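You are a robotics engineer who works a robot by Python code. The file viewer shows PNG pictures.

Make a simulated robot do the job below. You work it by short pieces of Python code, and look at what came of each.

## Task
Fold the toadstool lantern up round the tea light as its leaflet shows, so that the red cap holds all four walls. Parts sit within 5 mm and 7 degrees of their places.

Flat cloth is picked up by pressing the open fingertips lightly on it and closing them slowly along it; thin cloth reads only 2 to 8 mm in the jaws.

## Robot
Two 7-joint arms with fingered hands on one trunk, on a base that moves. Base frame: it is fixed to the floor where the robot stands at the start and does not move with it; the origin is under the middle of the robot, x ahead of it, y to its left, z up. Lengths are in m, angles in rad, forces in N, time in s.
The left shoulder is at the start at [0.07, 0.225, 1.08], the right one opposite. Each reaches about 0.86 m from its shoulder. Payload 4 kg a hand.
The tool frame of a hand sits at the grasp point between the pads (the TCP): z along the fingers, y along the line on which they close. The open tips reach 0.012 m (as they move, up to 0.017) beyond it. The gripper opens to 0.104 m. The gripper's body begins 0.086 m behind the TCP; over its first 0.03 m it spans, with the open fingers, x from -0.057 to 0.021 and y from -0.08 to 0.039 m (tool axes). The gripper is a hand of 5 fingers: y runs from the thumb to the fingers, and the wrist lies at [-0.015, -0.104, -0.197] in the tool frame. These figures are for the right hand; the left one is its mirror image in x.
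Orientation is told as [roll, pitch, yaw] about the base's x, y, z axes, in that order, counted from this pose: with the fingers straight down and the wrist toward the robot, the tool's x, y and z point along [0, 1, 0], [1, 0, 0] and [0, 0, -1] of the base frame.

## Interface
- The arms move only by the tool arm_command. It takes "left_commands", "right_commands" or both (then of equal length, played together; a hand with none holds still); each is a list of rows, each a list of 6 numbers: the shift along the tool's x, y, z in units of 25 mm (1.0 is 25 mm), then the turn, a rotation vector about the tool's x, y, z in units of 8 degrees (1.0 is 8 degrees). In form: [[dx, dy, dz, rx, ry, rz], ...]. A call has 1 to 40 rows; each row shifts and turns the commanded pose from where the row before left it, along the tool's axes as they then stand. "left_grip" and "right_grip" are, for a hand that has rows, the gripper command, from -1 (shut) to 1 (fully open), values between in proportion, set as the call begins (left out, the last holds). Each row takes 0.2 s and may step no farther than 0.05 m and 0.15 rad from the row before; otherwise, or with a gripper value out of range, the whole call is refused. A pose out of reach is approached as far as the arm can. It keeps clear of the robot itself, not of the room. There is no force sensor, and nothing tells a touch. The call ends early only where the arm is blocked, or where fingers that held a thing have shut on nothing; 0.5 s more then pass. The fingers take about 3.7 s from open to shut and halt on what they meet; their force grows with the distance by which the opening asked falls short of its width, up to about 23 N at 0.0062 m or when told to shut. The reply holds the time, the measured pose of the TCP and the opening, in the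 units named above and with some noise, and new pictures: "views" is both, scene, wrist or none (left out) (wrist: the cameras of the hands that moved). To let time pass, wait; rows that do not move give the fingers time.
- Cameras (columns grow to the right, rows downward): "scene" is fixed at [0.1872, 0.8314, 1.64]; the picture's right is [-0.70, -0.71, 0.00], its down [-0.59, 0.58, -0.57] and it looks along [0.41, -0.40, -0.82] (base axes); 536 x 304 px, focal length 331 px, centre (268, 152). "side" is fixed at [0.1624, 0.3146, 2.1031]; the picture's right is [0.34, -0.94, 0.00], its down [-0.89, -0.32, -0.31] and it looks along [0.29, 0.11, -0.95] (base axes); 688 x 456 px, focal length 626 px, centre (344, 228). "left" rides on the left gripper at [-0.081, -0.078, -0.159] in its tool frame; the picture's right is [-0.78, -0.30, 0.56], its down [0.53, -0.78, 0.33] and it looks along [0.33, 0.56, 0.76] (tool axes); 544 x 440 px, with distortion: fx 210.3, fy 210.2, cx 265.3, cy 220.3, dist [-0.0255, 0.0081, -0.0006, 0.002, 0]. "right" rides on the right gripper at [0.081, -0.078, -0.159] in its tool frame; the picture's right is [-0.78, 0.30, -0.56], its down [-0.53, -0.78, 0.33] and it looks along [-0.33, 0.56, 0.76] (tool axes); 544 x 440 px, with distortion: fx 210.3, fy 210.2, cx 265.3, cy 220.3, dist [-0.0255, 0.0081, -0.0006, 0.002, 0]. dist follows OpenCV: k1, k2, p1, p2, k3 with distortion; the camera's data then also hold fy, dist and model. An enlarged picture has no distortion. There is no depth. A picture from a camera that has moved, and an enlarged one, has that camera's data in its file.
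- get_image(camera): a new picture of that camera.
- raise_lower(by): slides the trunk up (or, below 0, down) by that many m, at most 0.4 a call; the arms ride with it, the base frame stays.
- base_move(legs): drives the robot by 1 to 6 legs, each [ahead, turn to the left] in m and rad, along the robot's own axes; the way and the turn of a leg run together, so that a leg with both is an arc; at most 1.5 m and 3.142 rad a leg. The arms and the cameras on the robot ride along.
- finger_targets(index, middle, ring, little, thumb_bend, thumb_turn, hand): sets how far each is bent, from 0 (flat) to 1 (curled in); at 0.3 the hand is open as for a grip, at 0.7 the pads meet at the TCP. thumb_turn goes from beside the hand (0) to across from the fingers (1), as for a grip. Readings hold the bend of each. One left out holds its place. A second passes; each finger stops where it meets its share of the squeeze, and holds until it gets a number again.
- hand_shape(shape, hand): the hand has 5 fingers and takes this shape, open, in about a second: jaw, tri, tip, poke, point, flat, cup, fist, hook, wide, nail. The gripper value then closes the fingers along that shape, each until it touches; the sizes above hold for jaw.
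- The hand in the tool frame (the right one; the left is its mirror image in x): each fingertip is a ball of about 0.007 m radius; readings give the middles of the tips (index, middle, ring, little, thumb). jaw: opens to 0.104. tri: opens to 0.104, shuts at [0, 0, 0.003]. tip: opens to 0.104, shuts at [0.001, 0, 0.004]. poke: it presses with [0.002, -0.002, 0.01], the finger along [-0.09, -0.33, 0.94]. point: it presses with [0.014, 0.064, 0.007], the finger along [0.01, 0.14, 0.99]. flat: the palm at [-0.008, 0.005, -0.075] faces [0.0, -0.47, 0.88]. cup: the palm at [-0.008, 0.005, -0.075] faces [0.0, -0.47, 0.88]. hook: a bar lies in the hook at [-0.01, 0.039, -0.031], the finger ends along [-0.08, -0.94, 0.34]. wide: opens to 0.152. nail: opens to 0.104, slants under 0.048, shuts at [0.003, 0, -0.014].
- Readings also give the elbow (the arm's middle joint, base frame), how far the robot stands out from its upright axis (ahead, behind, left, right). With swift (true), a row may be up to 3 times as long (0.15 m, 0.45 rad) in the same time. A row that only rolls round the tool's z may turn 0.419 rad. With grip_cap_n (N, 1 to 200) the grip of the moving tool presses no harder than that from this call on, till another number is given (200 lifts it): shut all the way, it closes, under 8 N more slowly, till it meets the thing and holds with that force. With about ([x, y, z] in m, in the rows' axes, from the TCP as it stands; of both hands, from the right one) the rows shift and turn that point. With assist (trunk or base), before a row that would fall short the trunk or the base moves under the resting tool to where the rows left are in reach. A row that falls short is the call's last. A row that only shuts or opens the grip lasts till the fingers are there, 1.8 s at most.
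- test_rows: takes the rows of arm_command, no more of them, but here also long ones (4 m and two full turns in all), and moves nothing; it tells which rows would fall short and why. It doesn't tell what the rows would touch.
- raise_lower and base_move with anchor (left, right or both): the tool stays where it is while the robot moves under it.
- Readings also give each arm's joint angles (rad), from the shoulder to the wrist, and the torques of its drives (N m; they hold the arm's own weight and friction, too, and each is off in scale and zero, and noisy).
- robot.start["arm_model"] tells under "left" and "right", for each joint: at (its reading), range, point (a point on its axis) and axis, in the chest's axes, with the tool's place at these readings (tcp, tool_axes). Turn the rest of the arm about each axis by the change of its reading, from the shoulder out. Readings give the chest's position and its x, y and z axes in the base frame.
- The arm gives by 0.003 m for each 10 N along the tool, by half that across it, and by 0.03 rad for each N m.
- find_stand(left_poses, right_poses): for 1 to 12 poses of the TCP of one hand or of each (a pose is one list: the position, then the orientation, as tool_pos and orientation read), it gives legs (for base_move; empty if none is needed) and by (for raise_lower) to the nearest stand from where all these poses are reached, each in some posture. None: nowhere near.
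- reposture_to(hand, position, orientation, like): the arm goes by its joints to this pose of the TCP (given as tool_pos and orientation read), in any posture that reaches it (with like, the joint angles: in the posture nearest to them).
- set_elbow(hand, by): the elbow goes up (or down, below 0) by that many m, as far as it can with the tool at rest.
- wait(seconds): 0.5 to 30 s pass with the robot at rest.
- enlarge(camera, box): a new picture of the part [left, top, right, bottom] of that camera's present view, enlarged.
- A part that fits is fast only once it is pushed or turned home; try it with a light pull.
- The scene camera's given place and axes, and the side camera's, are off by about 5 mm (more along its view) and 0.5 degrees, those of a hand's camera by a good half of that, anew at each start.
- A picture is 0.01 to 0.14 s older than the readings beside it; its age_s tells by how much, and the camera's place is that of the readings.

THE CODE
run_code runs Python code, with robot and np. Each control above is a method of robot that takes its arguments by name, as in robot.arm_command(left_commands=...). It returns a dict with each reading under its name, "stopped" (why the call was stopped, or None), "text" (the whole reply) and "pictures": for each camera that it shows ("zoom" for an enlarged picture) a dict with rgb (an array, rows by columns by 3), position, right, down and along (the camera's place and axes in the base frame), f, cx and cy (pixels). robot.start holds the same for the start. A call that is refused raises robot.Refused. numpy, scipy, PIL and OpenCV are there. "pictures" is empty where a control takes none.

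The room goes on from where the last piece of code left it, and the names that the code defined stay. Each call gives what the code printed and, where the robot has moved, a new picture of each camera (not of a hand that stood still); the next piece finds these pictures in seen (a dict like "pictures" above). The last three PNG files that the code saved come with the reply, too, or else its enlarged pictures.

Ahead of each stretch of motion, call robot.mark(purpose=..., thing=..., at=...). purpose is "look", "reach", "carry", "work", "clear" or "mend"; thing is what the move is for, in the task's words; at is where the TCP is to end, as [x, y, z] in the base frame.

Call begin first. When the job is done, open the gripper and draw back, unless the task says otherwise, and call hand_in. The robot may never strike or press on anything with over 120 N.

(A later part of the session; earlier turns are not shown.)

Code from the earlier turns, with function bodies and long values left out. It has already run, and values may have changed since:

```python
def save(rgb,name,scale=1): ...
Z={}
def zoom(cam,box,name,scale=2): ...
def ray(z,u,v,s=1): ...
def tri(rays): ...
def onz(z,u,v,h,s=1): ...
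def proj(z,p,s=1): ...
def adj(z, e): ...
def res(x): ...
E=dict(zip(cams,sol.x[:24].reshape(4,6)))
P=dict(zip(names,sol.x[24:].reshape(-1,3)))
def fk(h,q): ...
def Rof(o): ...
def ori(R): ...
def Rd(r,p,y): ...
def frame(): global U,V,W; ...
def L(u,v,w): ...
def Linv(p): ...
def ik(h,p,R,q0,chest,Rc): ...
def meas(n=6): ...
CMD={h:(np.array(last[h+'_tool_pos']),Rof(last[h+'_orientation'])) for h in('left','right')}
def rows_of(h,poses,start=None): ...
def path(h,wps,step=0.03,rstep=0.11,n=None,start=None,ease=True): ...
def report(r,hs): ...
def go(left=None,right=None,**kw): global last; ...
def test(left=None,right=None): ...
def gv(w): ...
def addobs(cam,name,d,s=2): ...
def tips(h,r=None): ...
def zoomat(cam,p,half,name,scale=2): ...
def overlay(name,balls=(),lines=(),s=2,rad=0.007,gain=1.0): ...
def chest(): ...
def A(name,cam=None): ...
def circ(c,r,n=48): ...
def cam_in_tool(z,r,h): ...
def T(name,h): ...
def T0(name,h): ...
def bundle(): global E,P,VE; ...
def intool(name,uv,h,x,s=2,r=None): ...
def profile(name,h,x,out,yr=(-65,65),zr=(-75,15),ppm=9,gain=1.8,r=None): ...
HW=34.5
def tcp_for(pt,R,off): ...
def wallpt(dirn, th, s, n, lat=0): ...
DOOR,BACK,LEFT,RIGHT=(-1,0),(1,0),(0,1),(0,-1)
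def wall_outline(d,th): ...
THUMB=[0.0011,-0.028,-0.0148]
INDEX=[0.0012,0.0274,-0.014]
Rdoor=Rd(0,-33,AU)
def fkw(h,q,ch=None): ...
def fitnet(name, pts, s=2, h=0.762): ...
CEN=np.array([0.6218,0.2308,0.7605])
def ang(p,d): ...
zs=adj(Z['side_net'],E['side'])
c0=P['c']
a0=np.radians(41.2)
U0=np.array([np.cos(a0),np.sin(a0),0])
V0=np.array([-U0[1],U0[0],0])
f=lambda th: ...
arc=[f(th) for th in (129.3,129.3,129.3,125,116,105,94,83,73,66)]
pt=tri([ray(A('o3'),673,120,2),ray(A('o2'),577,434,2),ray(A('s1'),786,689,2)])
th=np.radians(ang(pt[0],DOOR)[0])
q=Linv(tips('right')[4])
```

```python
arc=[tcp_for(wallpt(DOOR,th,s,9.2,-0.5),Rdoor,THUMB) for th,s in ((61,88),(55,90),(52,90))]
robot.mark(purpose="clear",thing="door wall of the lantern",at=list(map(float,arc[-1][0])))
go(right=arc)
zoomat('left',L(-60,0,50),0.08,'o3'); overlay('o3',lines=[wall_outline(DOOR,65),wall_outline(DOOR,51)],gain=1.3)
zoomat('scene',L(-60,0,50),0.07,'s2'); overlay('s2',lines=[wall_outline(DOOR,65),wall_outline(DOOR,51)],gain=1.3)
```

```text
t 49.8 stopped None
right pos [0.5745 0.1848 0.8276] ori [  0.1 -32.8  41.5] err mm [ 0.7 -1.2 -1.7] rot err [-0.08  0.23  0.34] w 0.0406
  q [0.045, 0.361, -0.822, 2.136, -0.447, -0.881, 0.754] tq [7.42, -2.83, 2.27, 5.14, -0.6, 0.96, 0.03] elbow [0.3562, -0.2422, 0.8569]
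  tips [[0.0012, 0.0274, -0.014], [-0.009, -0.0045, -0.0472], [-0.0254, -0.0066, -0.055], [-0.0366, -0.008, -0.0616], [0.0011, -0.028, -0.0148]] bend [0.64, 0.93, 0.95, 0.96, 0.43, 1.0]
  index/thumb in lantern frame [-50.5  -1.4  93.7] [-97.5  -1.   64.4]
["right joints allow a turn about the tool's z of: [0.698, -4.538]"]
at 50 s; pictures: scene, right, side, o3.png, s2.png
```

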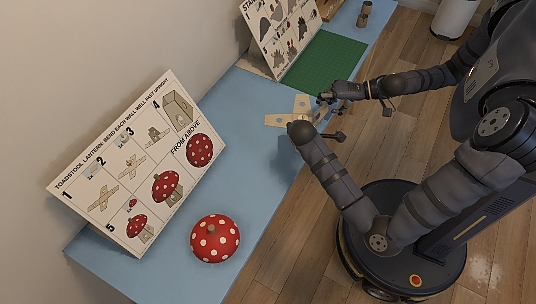

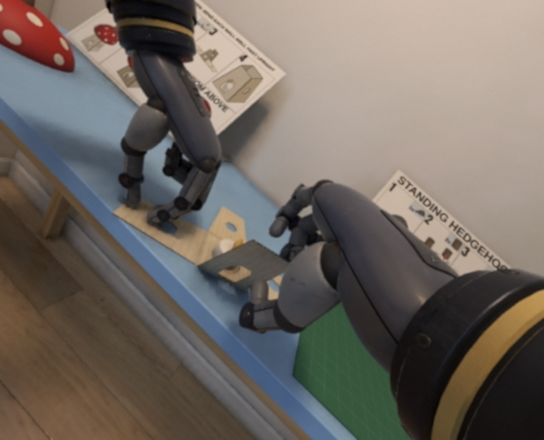

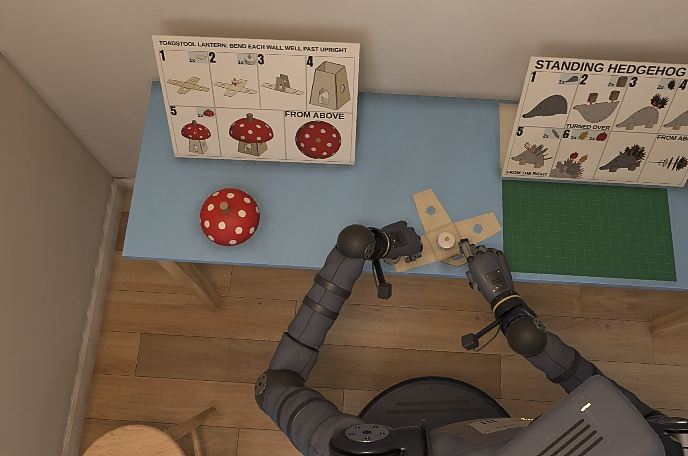

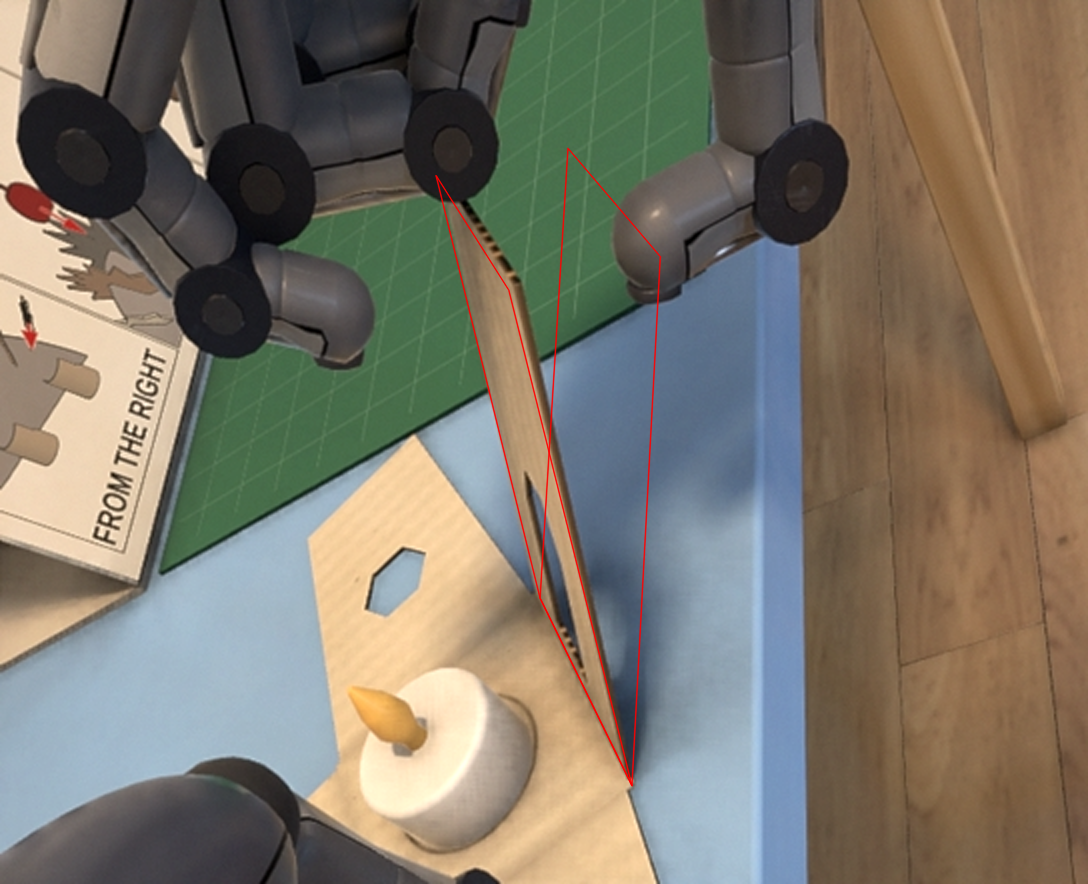

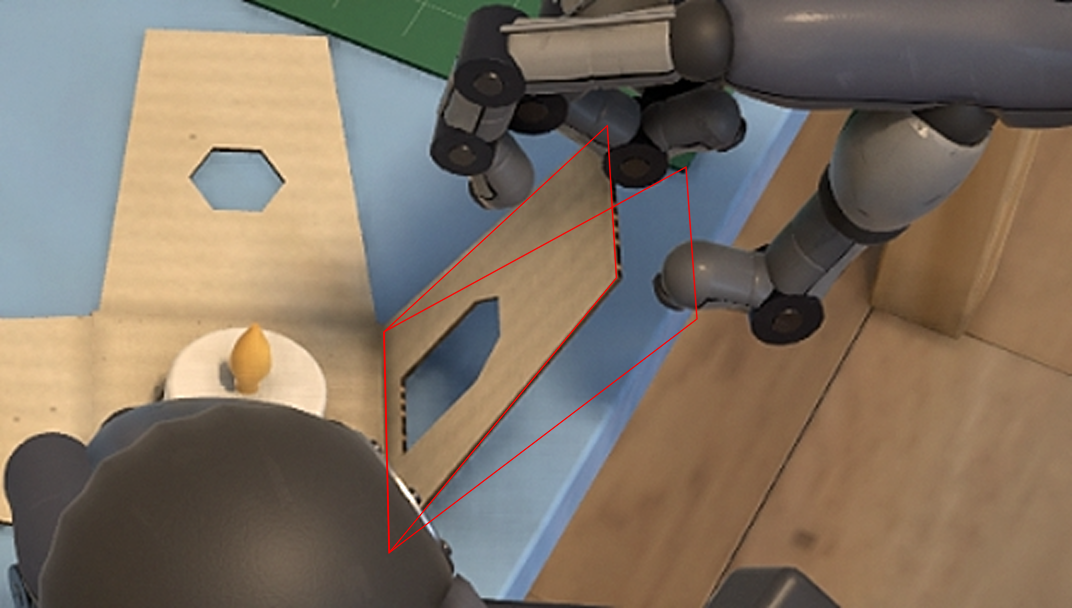

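```python
print('knuckle',Linv(tri([ray(A('o3'),450,150,2),ray(A('s2'),633,162,2)])[0]),ang(tri([ray(A('o3'),518,279,2),ray(A('s2'),619,275,2)])[0],DOOR))
arc=[tcp_for(wallpt(DOOR,59,88,9.2,-0.5),Rdoor,THUMB)]+[f(th) for th in (70,82,94,106,116,123,127.5,129.5,130)]
robot.mark(purpose="work",thing="door wall of the lantern",at=list(map(float,arc[-1][0])))
go(right=arc)
last=robot.wait(seconds=4)
zoomat('left',L(0,0,45),0.07,'o1'); overlay('o1',lines=[wall_outline(DOOR,129)],gain=1.3)
arc=[tcp_for(wallpt(DOOR,th,s,9.4,-0.5),Rdoor,THUMB) for th,s in ((126,77),(119,81),(110,85),(100,88),(90,89),(81,89),(76,89))]
robot.mark(purpose="clear",thing="door wall of the lantern",at=list(map(float,arc[-1][0])))
go(right=arc)
zoomat('left',L(-40,0,50),0.08,'o3'); overlay('o3',lines=[wall_outline(DOOR,90),wall_outline(DOOR,75)],gain=1.3)
zoomat('scene',L(-40,0,50),0.07,'s2'); overlay('s2',lines=[wall_outline(DOOR,90),wall_outline(DOOR,75)],gain=1.3)
```

```text
knuckle [-78.883   -4.7317  94.8571] (64.0, 94.9, array([-76.2,  20.8,  86. ]))
t 52.1 stopped None
right pos [0.6527 0.2551 0.8274] ori [  0.1 -32.8  41.5] err mm [ 2.5  0.1 -0.9] rot err [-0.11  0.2   0.31] w 0.0406
  q [0.298, 0.215, -0.813, 1.826, -0.323, -0.829, 0.721] tq [10.83, -4.81, 3.01, 4.77, -0.6, 0.99, 0.04] elbow [0.4134, -0.1672, 0.8647]
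  tips [[0.0012, 0.0274, -0.014], [-0.009, -0.0045, -0.0472], [-0.0254, -0.0066, -0.055], [-0.0366, -0.008, -0.0616], [0.0011, -0.028, -0.0148]] bend [0.64, 0.93, 0.95, 0.96, 0.43, 1.0]
  index/thumb in lantern frame [54.7 -1.7 93.5] [ 7.7 -1.3 64.2]
["right joints allow a turn about the tool's z of: [0.524, -1.396]"]
t 58.0 stopped None
right pos [0.5984 0.2081 0.8479] ori [  0.1 -32.8  41.5] err mm [ 0.8  0.7 -0.3] rot err [-0.11  0.2   0.31] w 0.0406
  q [0.155, 0.314, -0.824, 2.096, -0.367, -0.937, 0.712] tq [8.13, -4.02, 2.69, 4.66, -0.65, 1.02, 0.03] elbow [0.3842, -0.2153, 0.8655]
  tips [[0.0012, 0.0274, -0.014], [-0.009, -0.0045, -0.0472], [-0.0254, -0.0066, -0.055], [-0.0366, -0.008, -0.0616], [0.0011, -0.028, -0.0148]] bend [0.64, 0.93, 0.95, 0.96, 0.43, 1.0]
  index/thumb in lantern frame [-17.1  -0.1 114. ] [-64.1   0.3  84.7]
["right joints allow a turn about the tool's z of: [0.698, -5.061]"]
at 58 s; pictures: scene, right, side, o1.png, o3.png, s2.png
```

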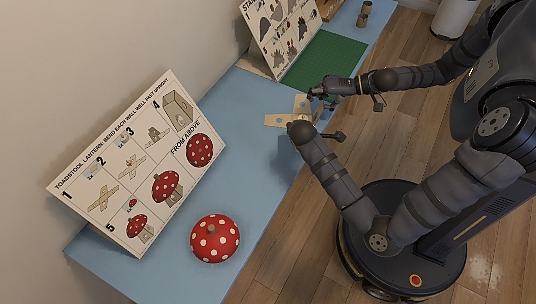

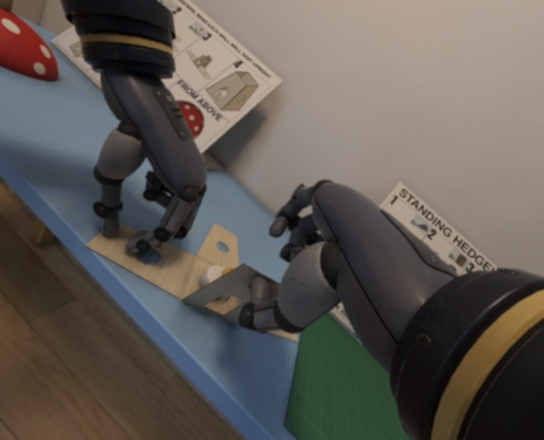

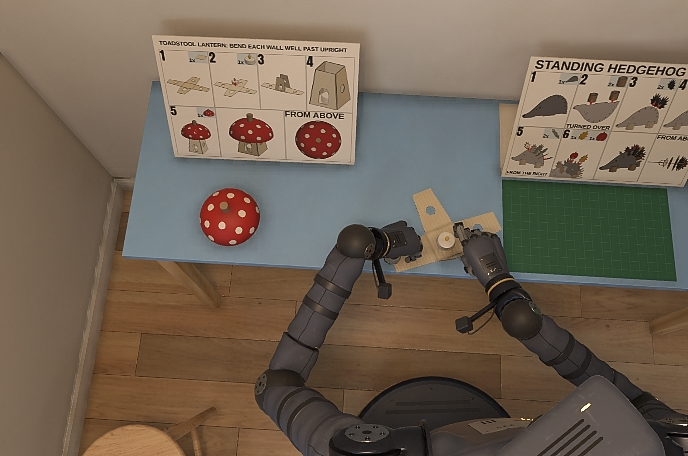

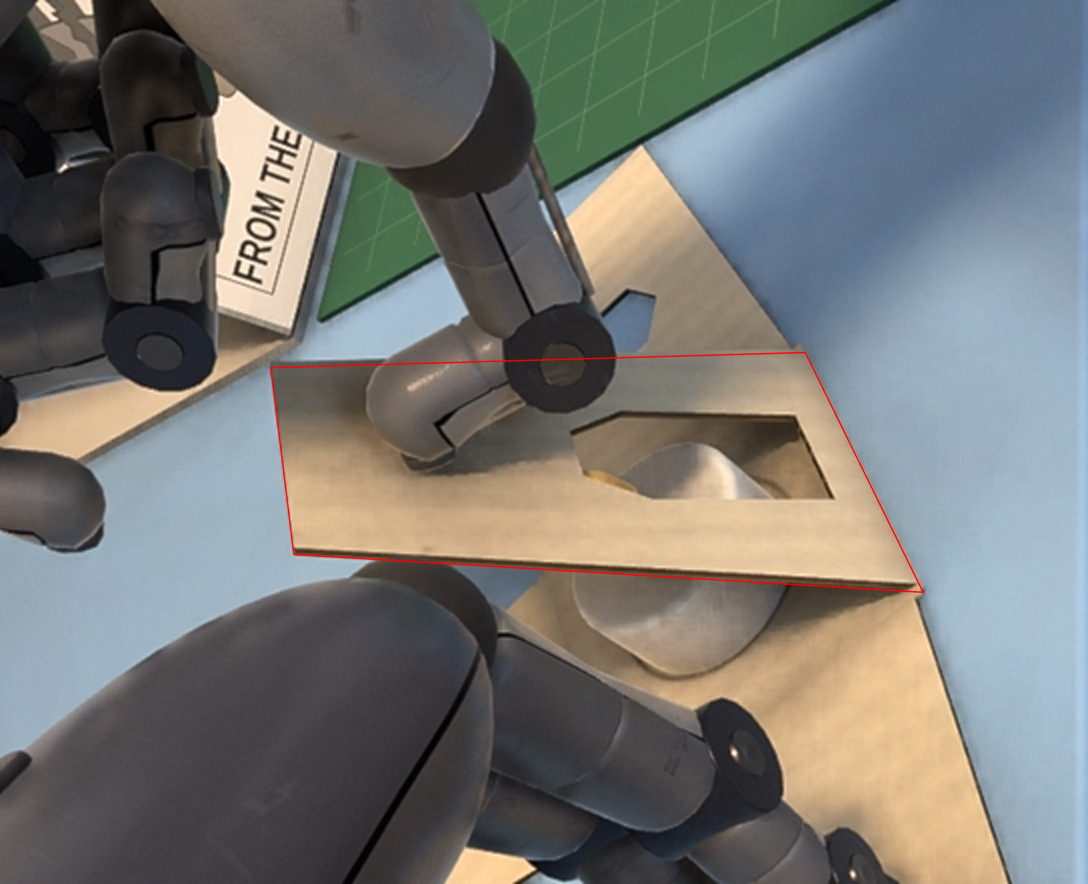

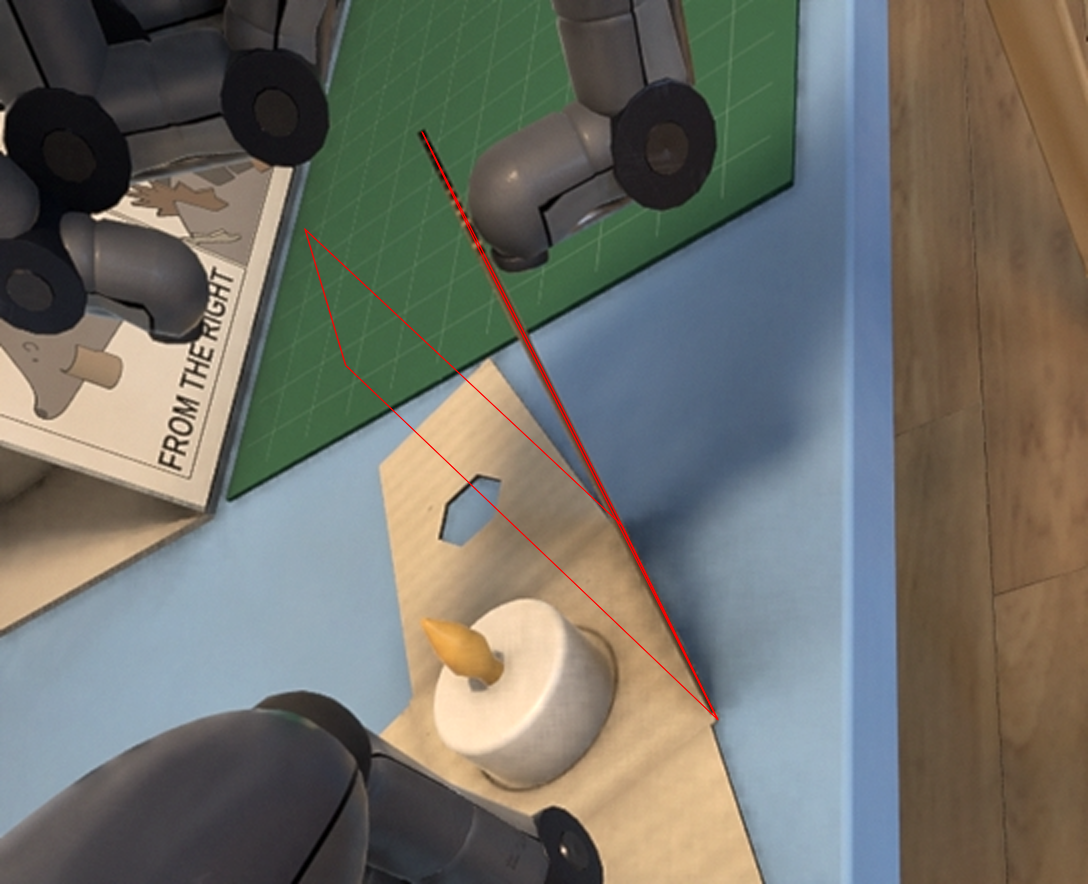

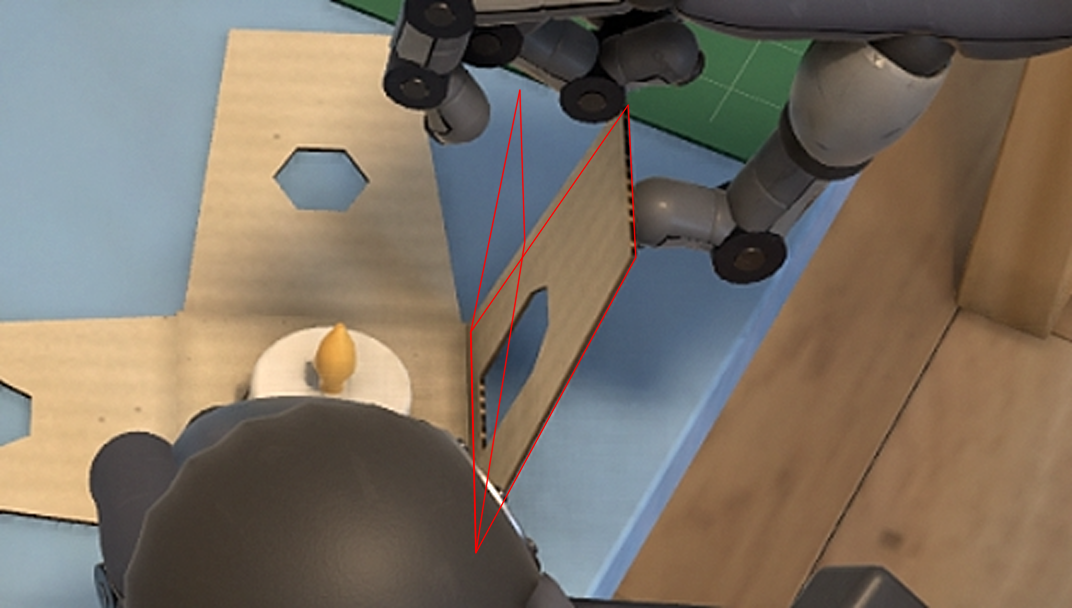

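```python
zoomat('side',L(0,0,0),0.135,'s1'); overlay('s1',lines=[wall_outline(d,0) for d in (BACK,LEFT,RIGHT)])
CEN=CEN+U*0.0006; AU=42.2; frame()
NAIL_I=[0.0012,0.0232,-0.0046]; NOTCH_I=[0.0012,0.0246,-0.0064]
Rb=Rd(0,4,AU)
wp=[tcp_for(L(-90,-0.5,76),Rdoor,THUMB),tcp_for(L(-92,-0.5,108),Rd(0,-29,AU),THUMB),tcp_for(L(-30,0,122),Rd(0,-18,AU),THUMB),tcp_for(L(125,0,55),Rd(0,0,AU),NAIL_I),tcp_for(L(136,0,5),Rb,NAIL_I)]
pr=path('right',wp,step=0.026)
def back(th,s,p): return tcp_for(wallpt(BACK,th,s,0),Rd(0,p,AU),NOTCH_I)
t=test(right=pr+[back(0,94,4),back(30,93,4),back(60,92,12),back(90,86,20),back(127,75,20)])
if 'every row is in reach' in t:
    robot.mark(purpose="reach",thing="back wall of the lantern",at=list(map(float,pr[-1][0])))
    go(right=pr)
    zoomat('left',L(-40,0,50),0.08,'o3'); overlay('o3',lines=[wall_outline(DOOR,64)],gain=1.3)
    zoomat('right',L(125,0,0),0.04,'o2'); overlay('o2',tips('right')[[0,4]],[wall_outline(BACK,0)],gain=1.4)
    zoomat('scene',L(110,0,10),0.05,'s2'); overlay('s2',tips('right')[[0,4]],[wall_outline(BACK,0)],gain=1.4)
```

```text
19 rows: every row is in reach
right fingertips at the last pose, as now bent (base frame): [[0.617, 0.227, 0.827], [0.611, 0.208, 0.869], [0.622, 0.196, 0.877], [0.63, 0.188, 0.884], [0.579, 0.192, 0.847]]
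t 61.3 stopped None
right pos [0.7065 0.3041 0.7632] ori [ 0.2  3.9 42.3] err mm [ 0.1 -1.8  0.7] rot err [0.2  0.04 0.13] w 0.0406
  q [0.792, -0.028, -0.866, 1.1, 0.328, -1.148, 0.438] tq [17.75, -5.9, 3.73, 4.47, -0.42, 0.81, 0.06] elbow [0.5106, -0.0449, 0.9495]
  tips [[0.0012, 0.0274, -0.014], [-0.009, -0.0045, -0.0472], [-0.0254, -0.0066, -0.055], [-0.0366, -0.008, -0.0616], [0.0011, -0.028, -0.0148]] bend [0.64, 0.93, 0.95, 0.96, 0.43, 1.0]
  index/thumb in lantern frame [139.7  -1.4  14.8] [84.5 -1.6 19.4]
["right joints allow a turn about the tool's z of: [0.698, -1.047]"]
at 61 s; pictures: scene, right, side, o3.png, o2.png, s2.png
```

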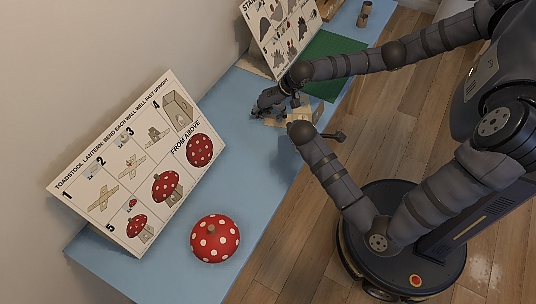

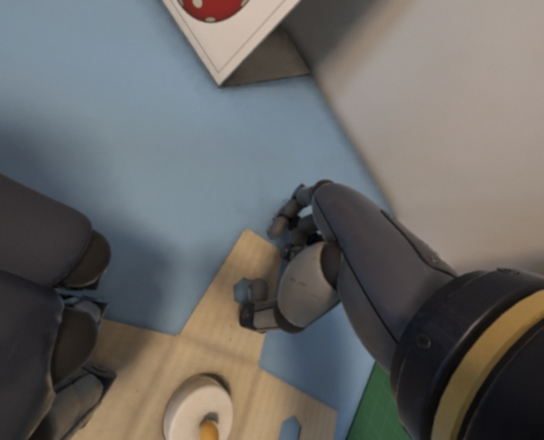

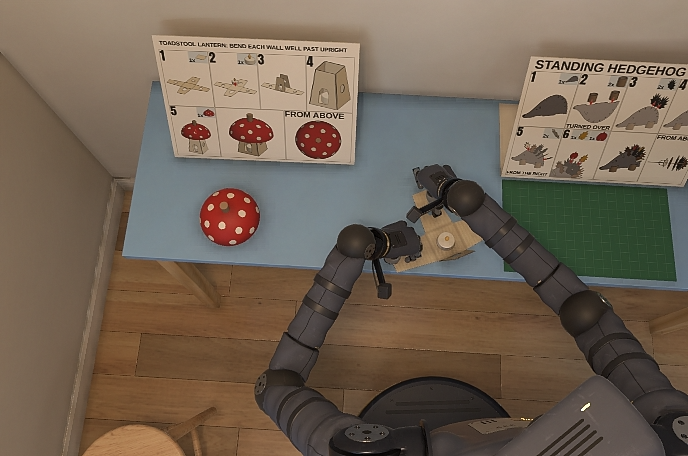

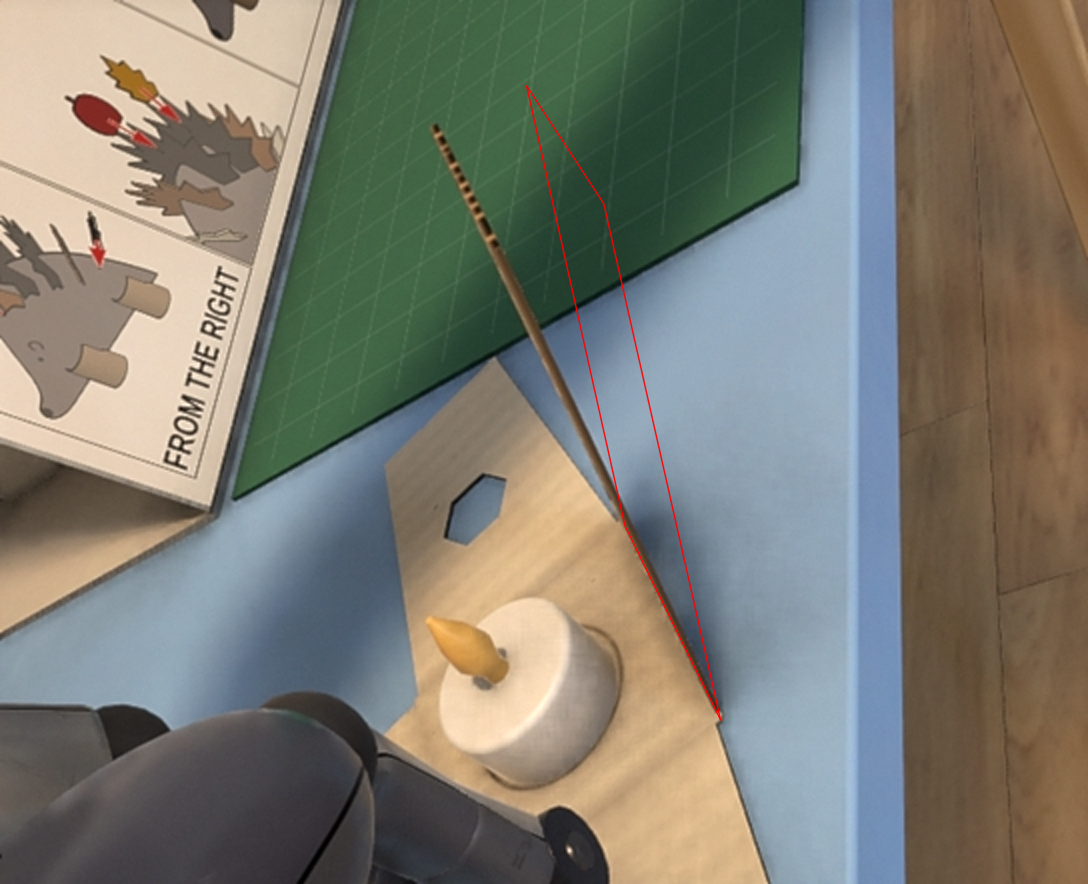

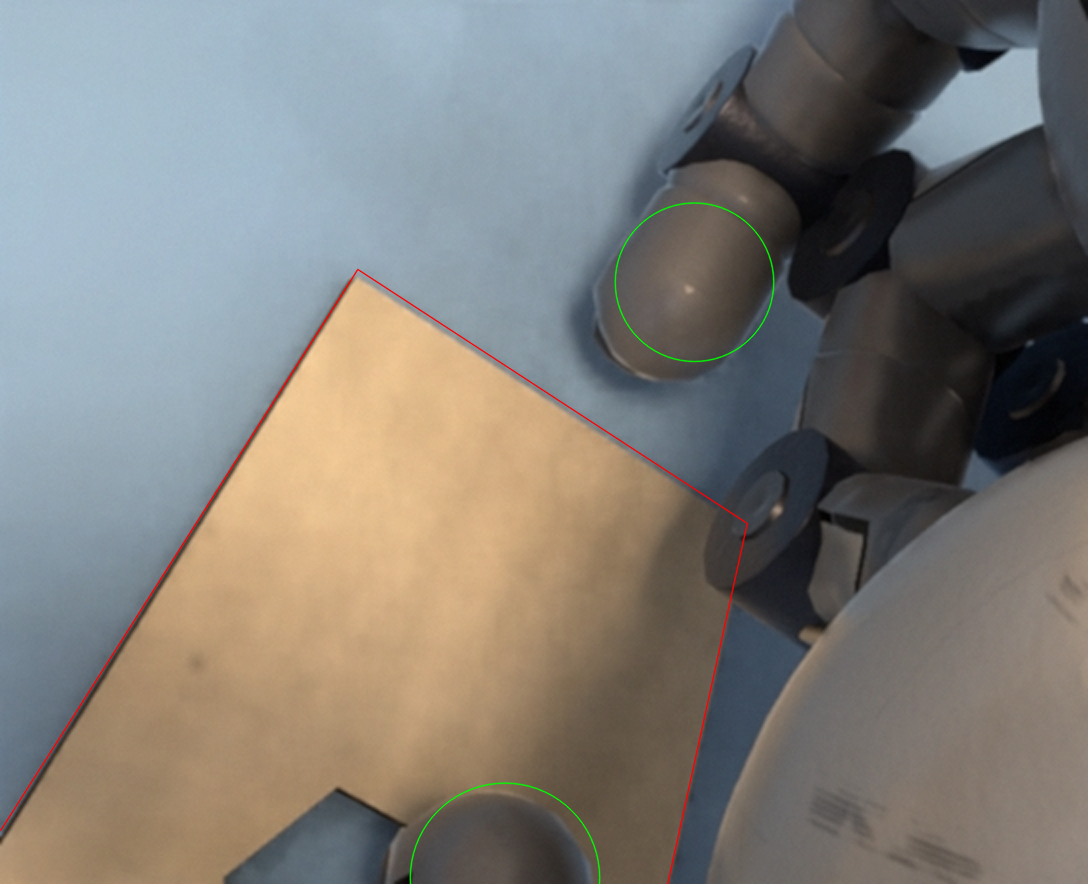

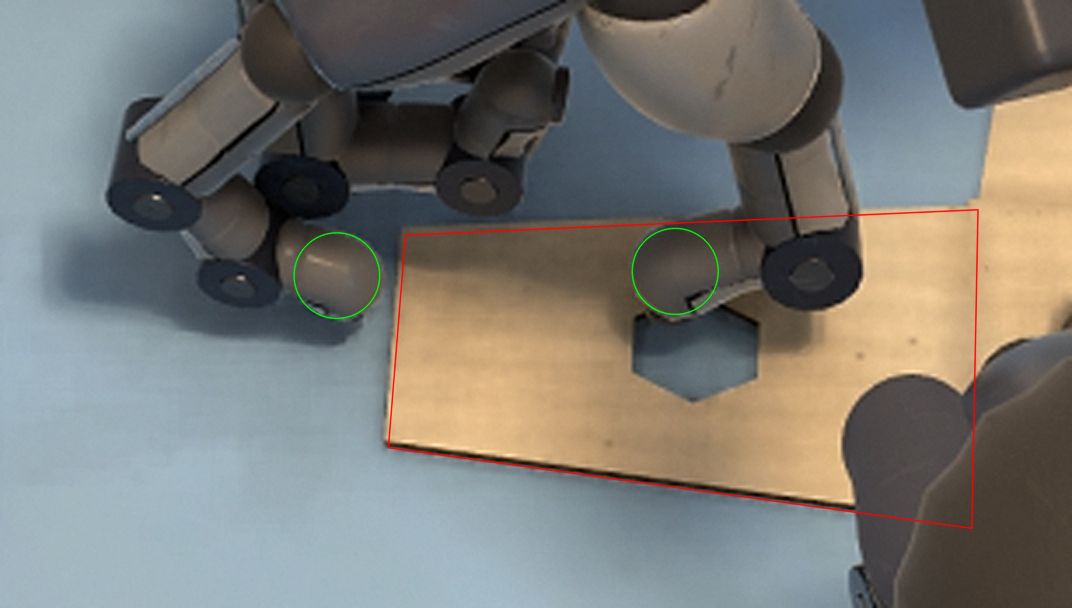

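```python
pr=[tcp_for(L(u,0.7,w),Rb,NAIL_I) for u,w in ((135.5,1.5),(134.5,-1.2),(133,-2.0),(131,-2.0),(129,-2.0),(127.5,-2.0))]
robot.mark(purpose="work",thing="back wall of the lantern",at=list(map(float,pr[-1][0])))
go(right=pr)
zoomat('right',L(125,0,0),0.04,'o2'); overlay('o2',tips('right')[[0,4]],[wall_outline(BACK,0)],gain=1.4)
zoomat('scene',L(110,0,10),0.05,'s2'); overlay('s2',tips('right')[[0,4]],[wall_outline(BACK,0)],gain=1.4)
zoomat('left',L(0,-40,0),0.08,'o3'); overlay('o3',lines=[wall_outline(RIGHT,0),wall_outline(LEFT,0),wall_outline(DOOR,74)],gain=1.3)
```

```text
t 63.0 stopped None
right pos [0.7    0.3    0.7546] ori [ 0.1  3.8 42.5] err mm [ 0.3 -0.7 -0.9] rot err [ 0.15 -0.08  0.25] w 0.0413
  q [0.766, -0.017, -0.871, 1.127, 0.312, -1.147, 0.45] tq [15.82, -5.39, 3.18, 3.83, -0.21, 0.41, 0.0] elbow [0.5074, -0.0523, 0.9448]
  tips [[0.0016, 0.028, -0.0135], [-0.009, -0.0045, -0.0472], [-0.0254, -0.0066, -0.055], [-0.0366, -0.008, -0.0616], [0.0011, -0.028, -0.0148]] bend [0.63, 0.93, 0.95, 0.96, 0.43, 1.0]
  index/thumb in lantern frame [132.6   0.5   5.7] [76.9 -0.3 10.7]
["right joints allow a turn about the tool's z of: [0.698, -1.222]"]
at 63 s; pictures: scene, right, left, side, o2.png, s2.png, o3.png
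```

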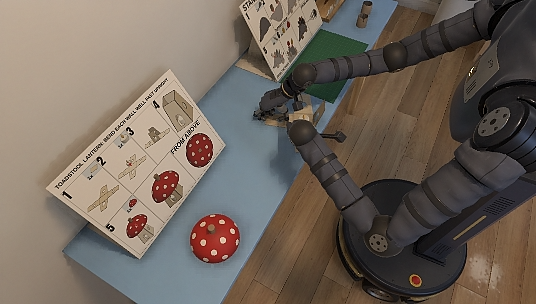

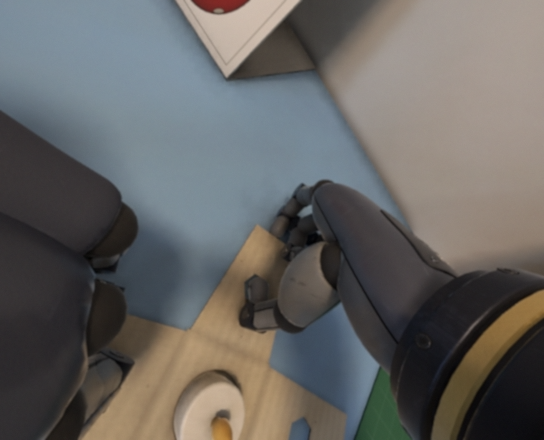

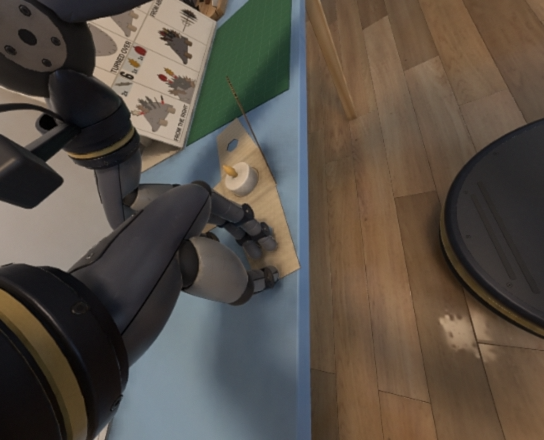

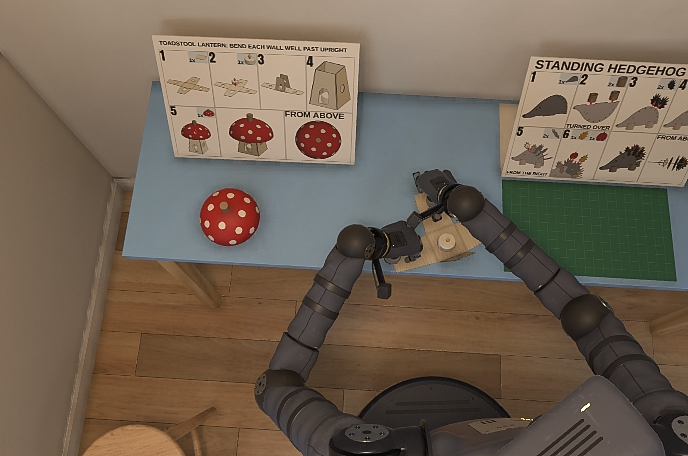

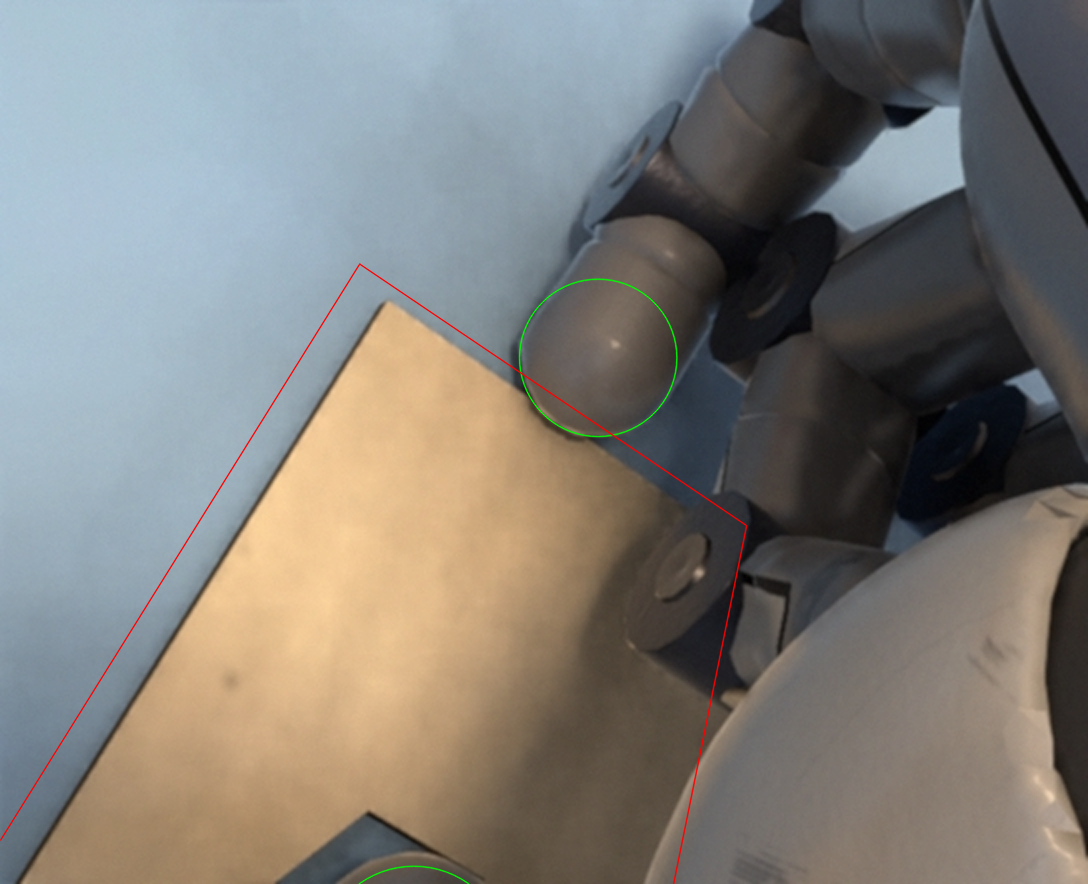

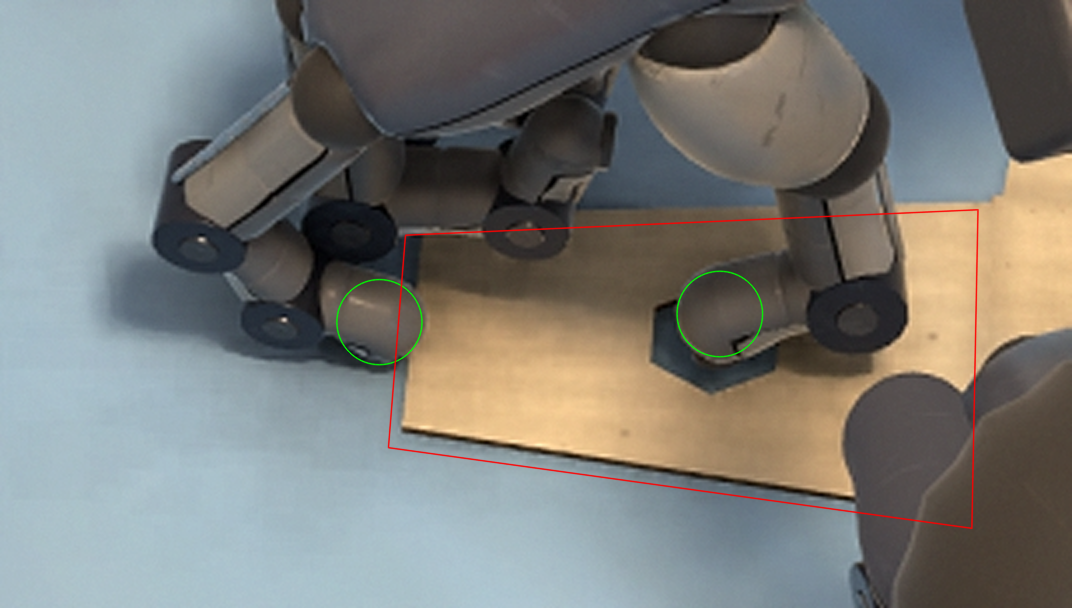

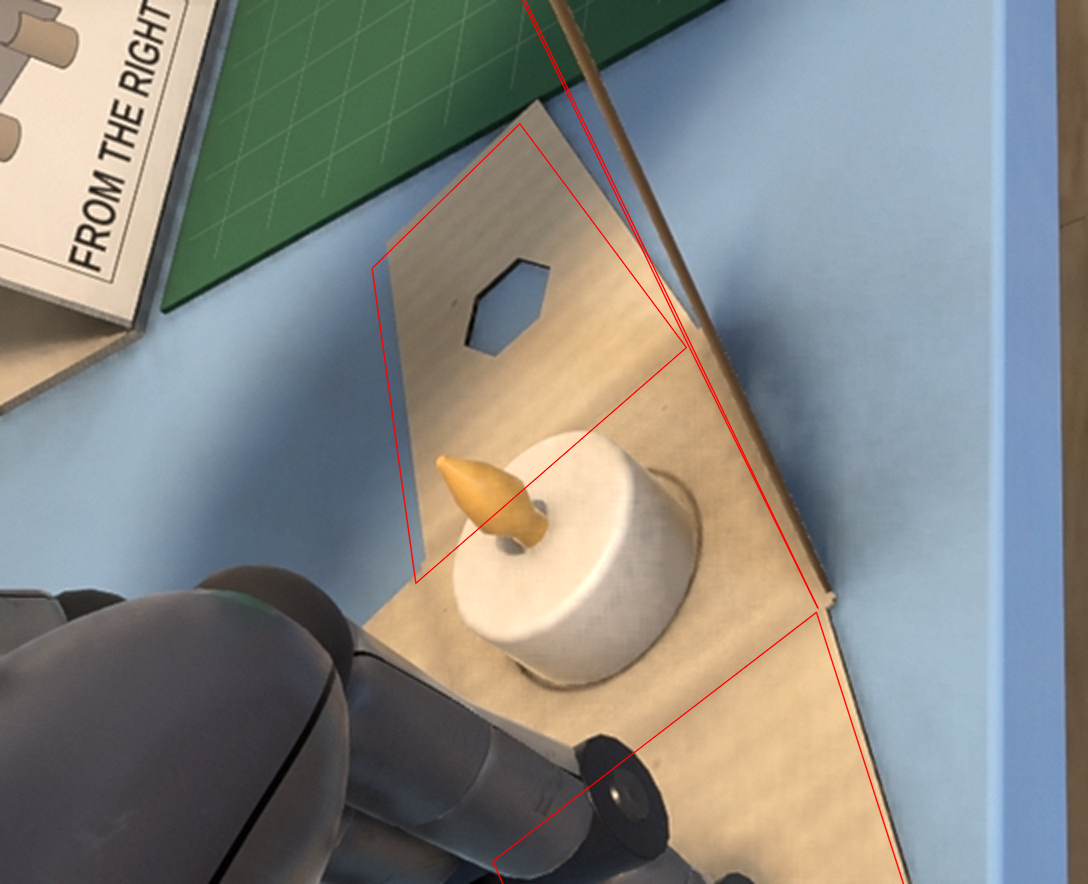

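```python
print('corner',Linv(tri([ray(A('o2'),386,301,2),ray(A('s2'),402,427,2)])[0]))
pr=[tcp_for(L(u,0.2,w),Rb,NAIL_I) for u,w in ((127.2,0.5),(126.8,4),(126.2,8))]
go(right=pr)
zoomat('right',L(125,0,5),0.04,'o2'); overlay('o2',tips('right')[[0,4]],[wall_outline(BACK,0)],gain=1.4)
zoomat('scene',L(110,0,10),0.05,'s2'); overlay('s2',tips('right')[[0,4]],[wall_outline(BACK,0)],gain=1.4)
zoomat('left',L(0,-40,0),0.08,'o3'); overlay('o3',lines=[wall_outline(RIGHT,0),wall_outline(LEFT,0),wall_outline(DOOR,74)],gain=1.3)
```

```text
corner [127.7028  19.4029   1.7625]
t 64.1 stopped None
right pos [0.699  0.3011 0.7659] ori [ 0.1  3.9 42.5] err mm [-0.   1.6  0.4] rot err [ 0.11 -0.04  0.25] w 0.0406
  q [0.773, -0.014, -0.866, 1.155, 0.318, -1.176, 0.452] tq [16.99, -5.79, 3.78, 3.98, -0.26, 0.49, 0.01] elbow [0.5094, -0.0547, 0.9432]
  tips [[0.0007, 0.0272, -0.0142], [-0.009, -0.0045, -0.0472], [-0.0254, -0.0066, -0.055], [-0.0366, -0.008, -0.0616], [0.0011, -0.028, -0.0148]] bend [0.64, 0.93, 0.95, 0.96, 0.43, 1.0]
  index/thumb in lantern frame [131.9   1.   17.7] [76.9  1.2 22.1]
["right joints allow a turn about the tool's z of: [0.698, -1.222]"]
at 64 s; pictures: scene, right, left, side, o2.png, s2.png, o3.png
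```

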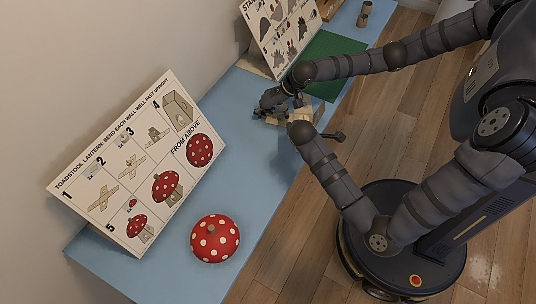

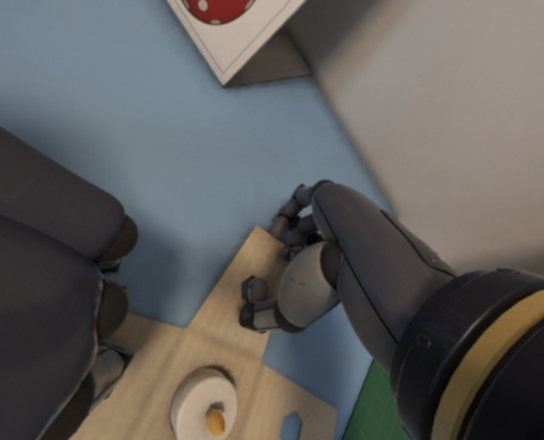

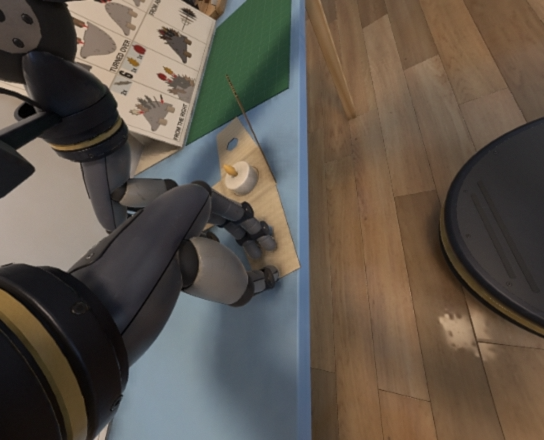

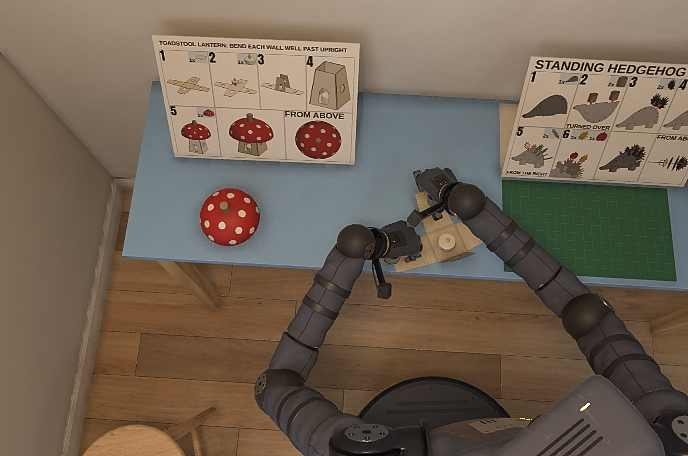

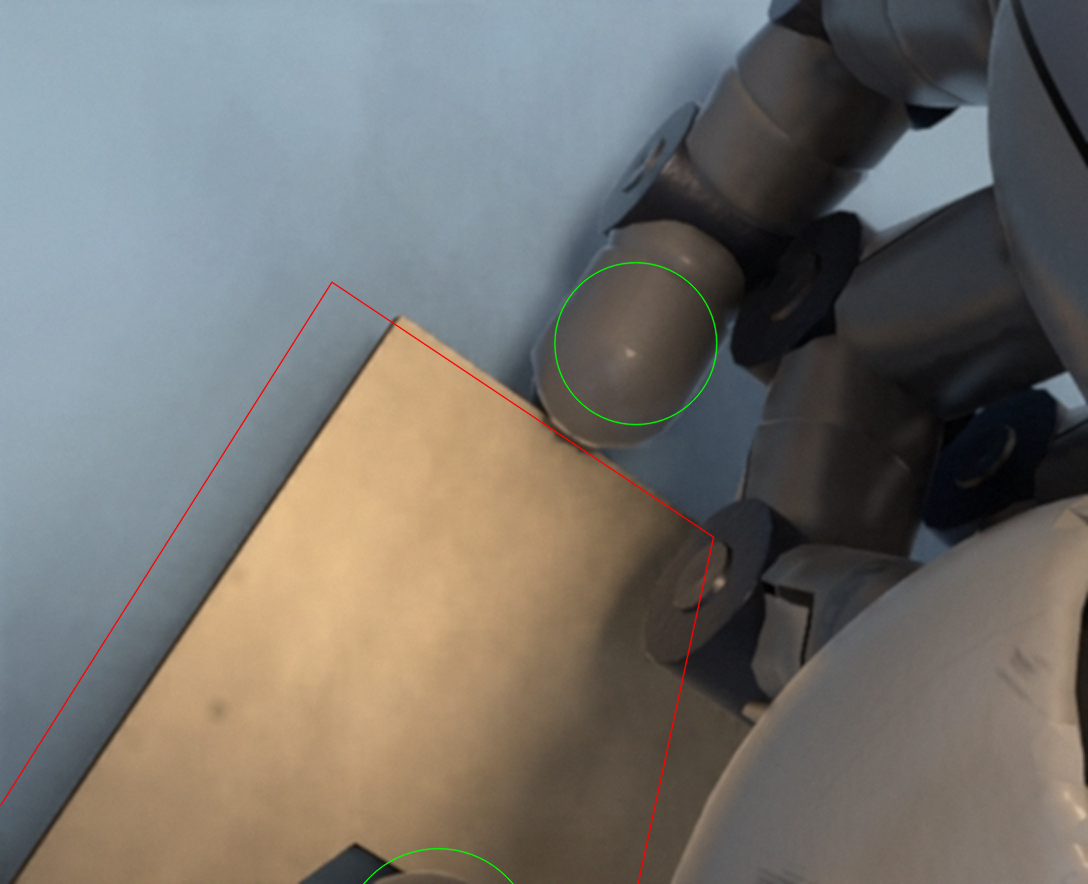

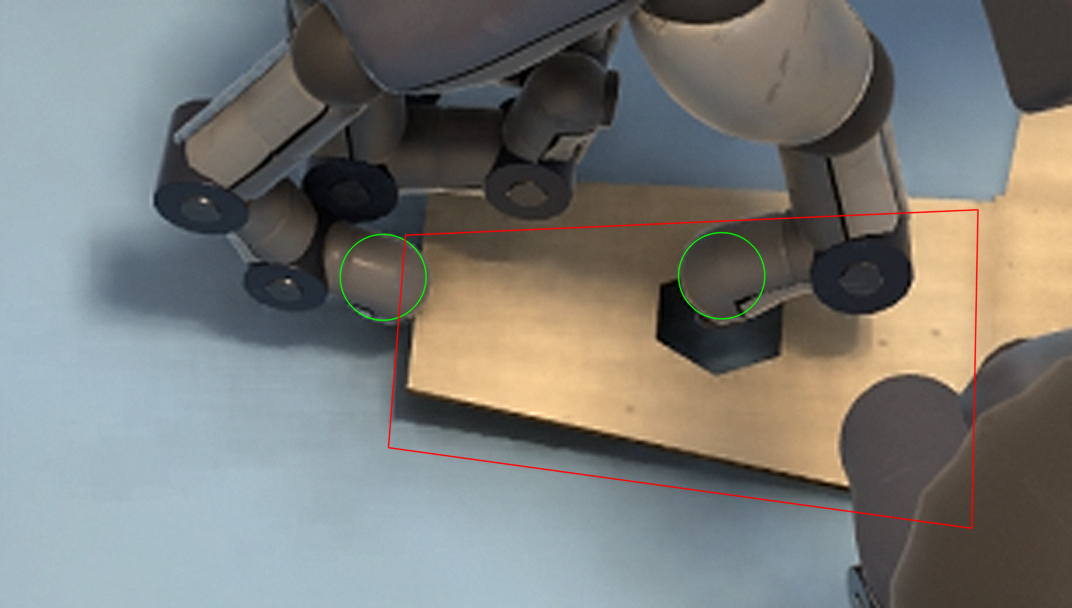

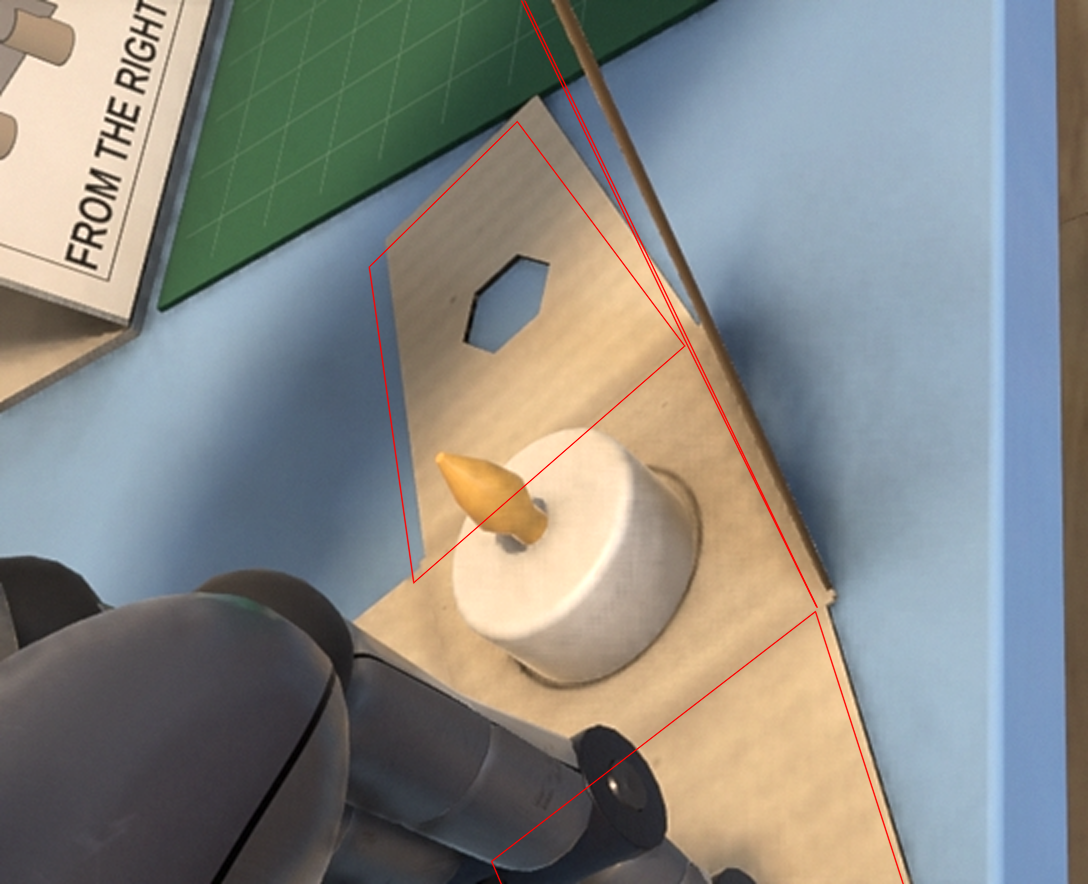

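```python
cn=tri([ray(A('o2'),399,316,2),ray(A('s2'),407,387,2)]); print('corner',Linv(cn[0]),cn[1])
print('cmd ball',Linv(CMD['right'][0]+CMD['right'][1]@INDEX))
zoomat('side',L(0,0,0),0.1,'s1'); overlay('s1',lines=[wall_outline(d,0) for d in (BACK,LEFT,RIGHT)])
fitnet('o3',{(-22.8,-130):(538,97),(22.8,-130):(386,240),(-35,35):(832,601)})
zoomat('right',L(40,0,0),0.09,'o1'); overlay('o1',lines=[wall_outline(d,0) for d in (BACK,LEFT,RIGHT)])
```

```text
corner [126.5197  18.1633   9.4894] [0.9, 0.9]
cmd ball [131.0455   0.2     17.0841]
centre [0.6202 0.2288] angle 40.58866521588241 res [[-0.2, 0.2], [0.3, -0.2], [-0.1, -0.0]]
at 64 s; pictures: s1.png, o1.png
```

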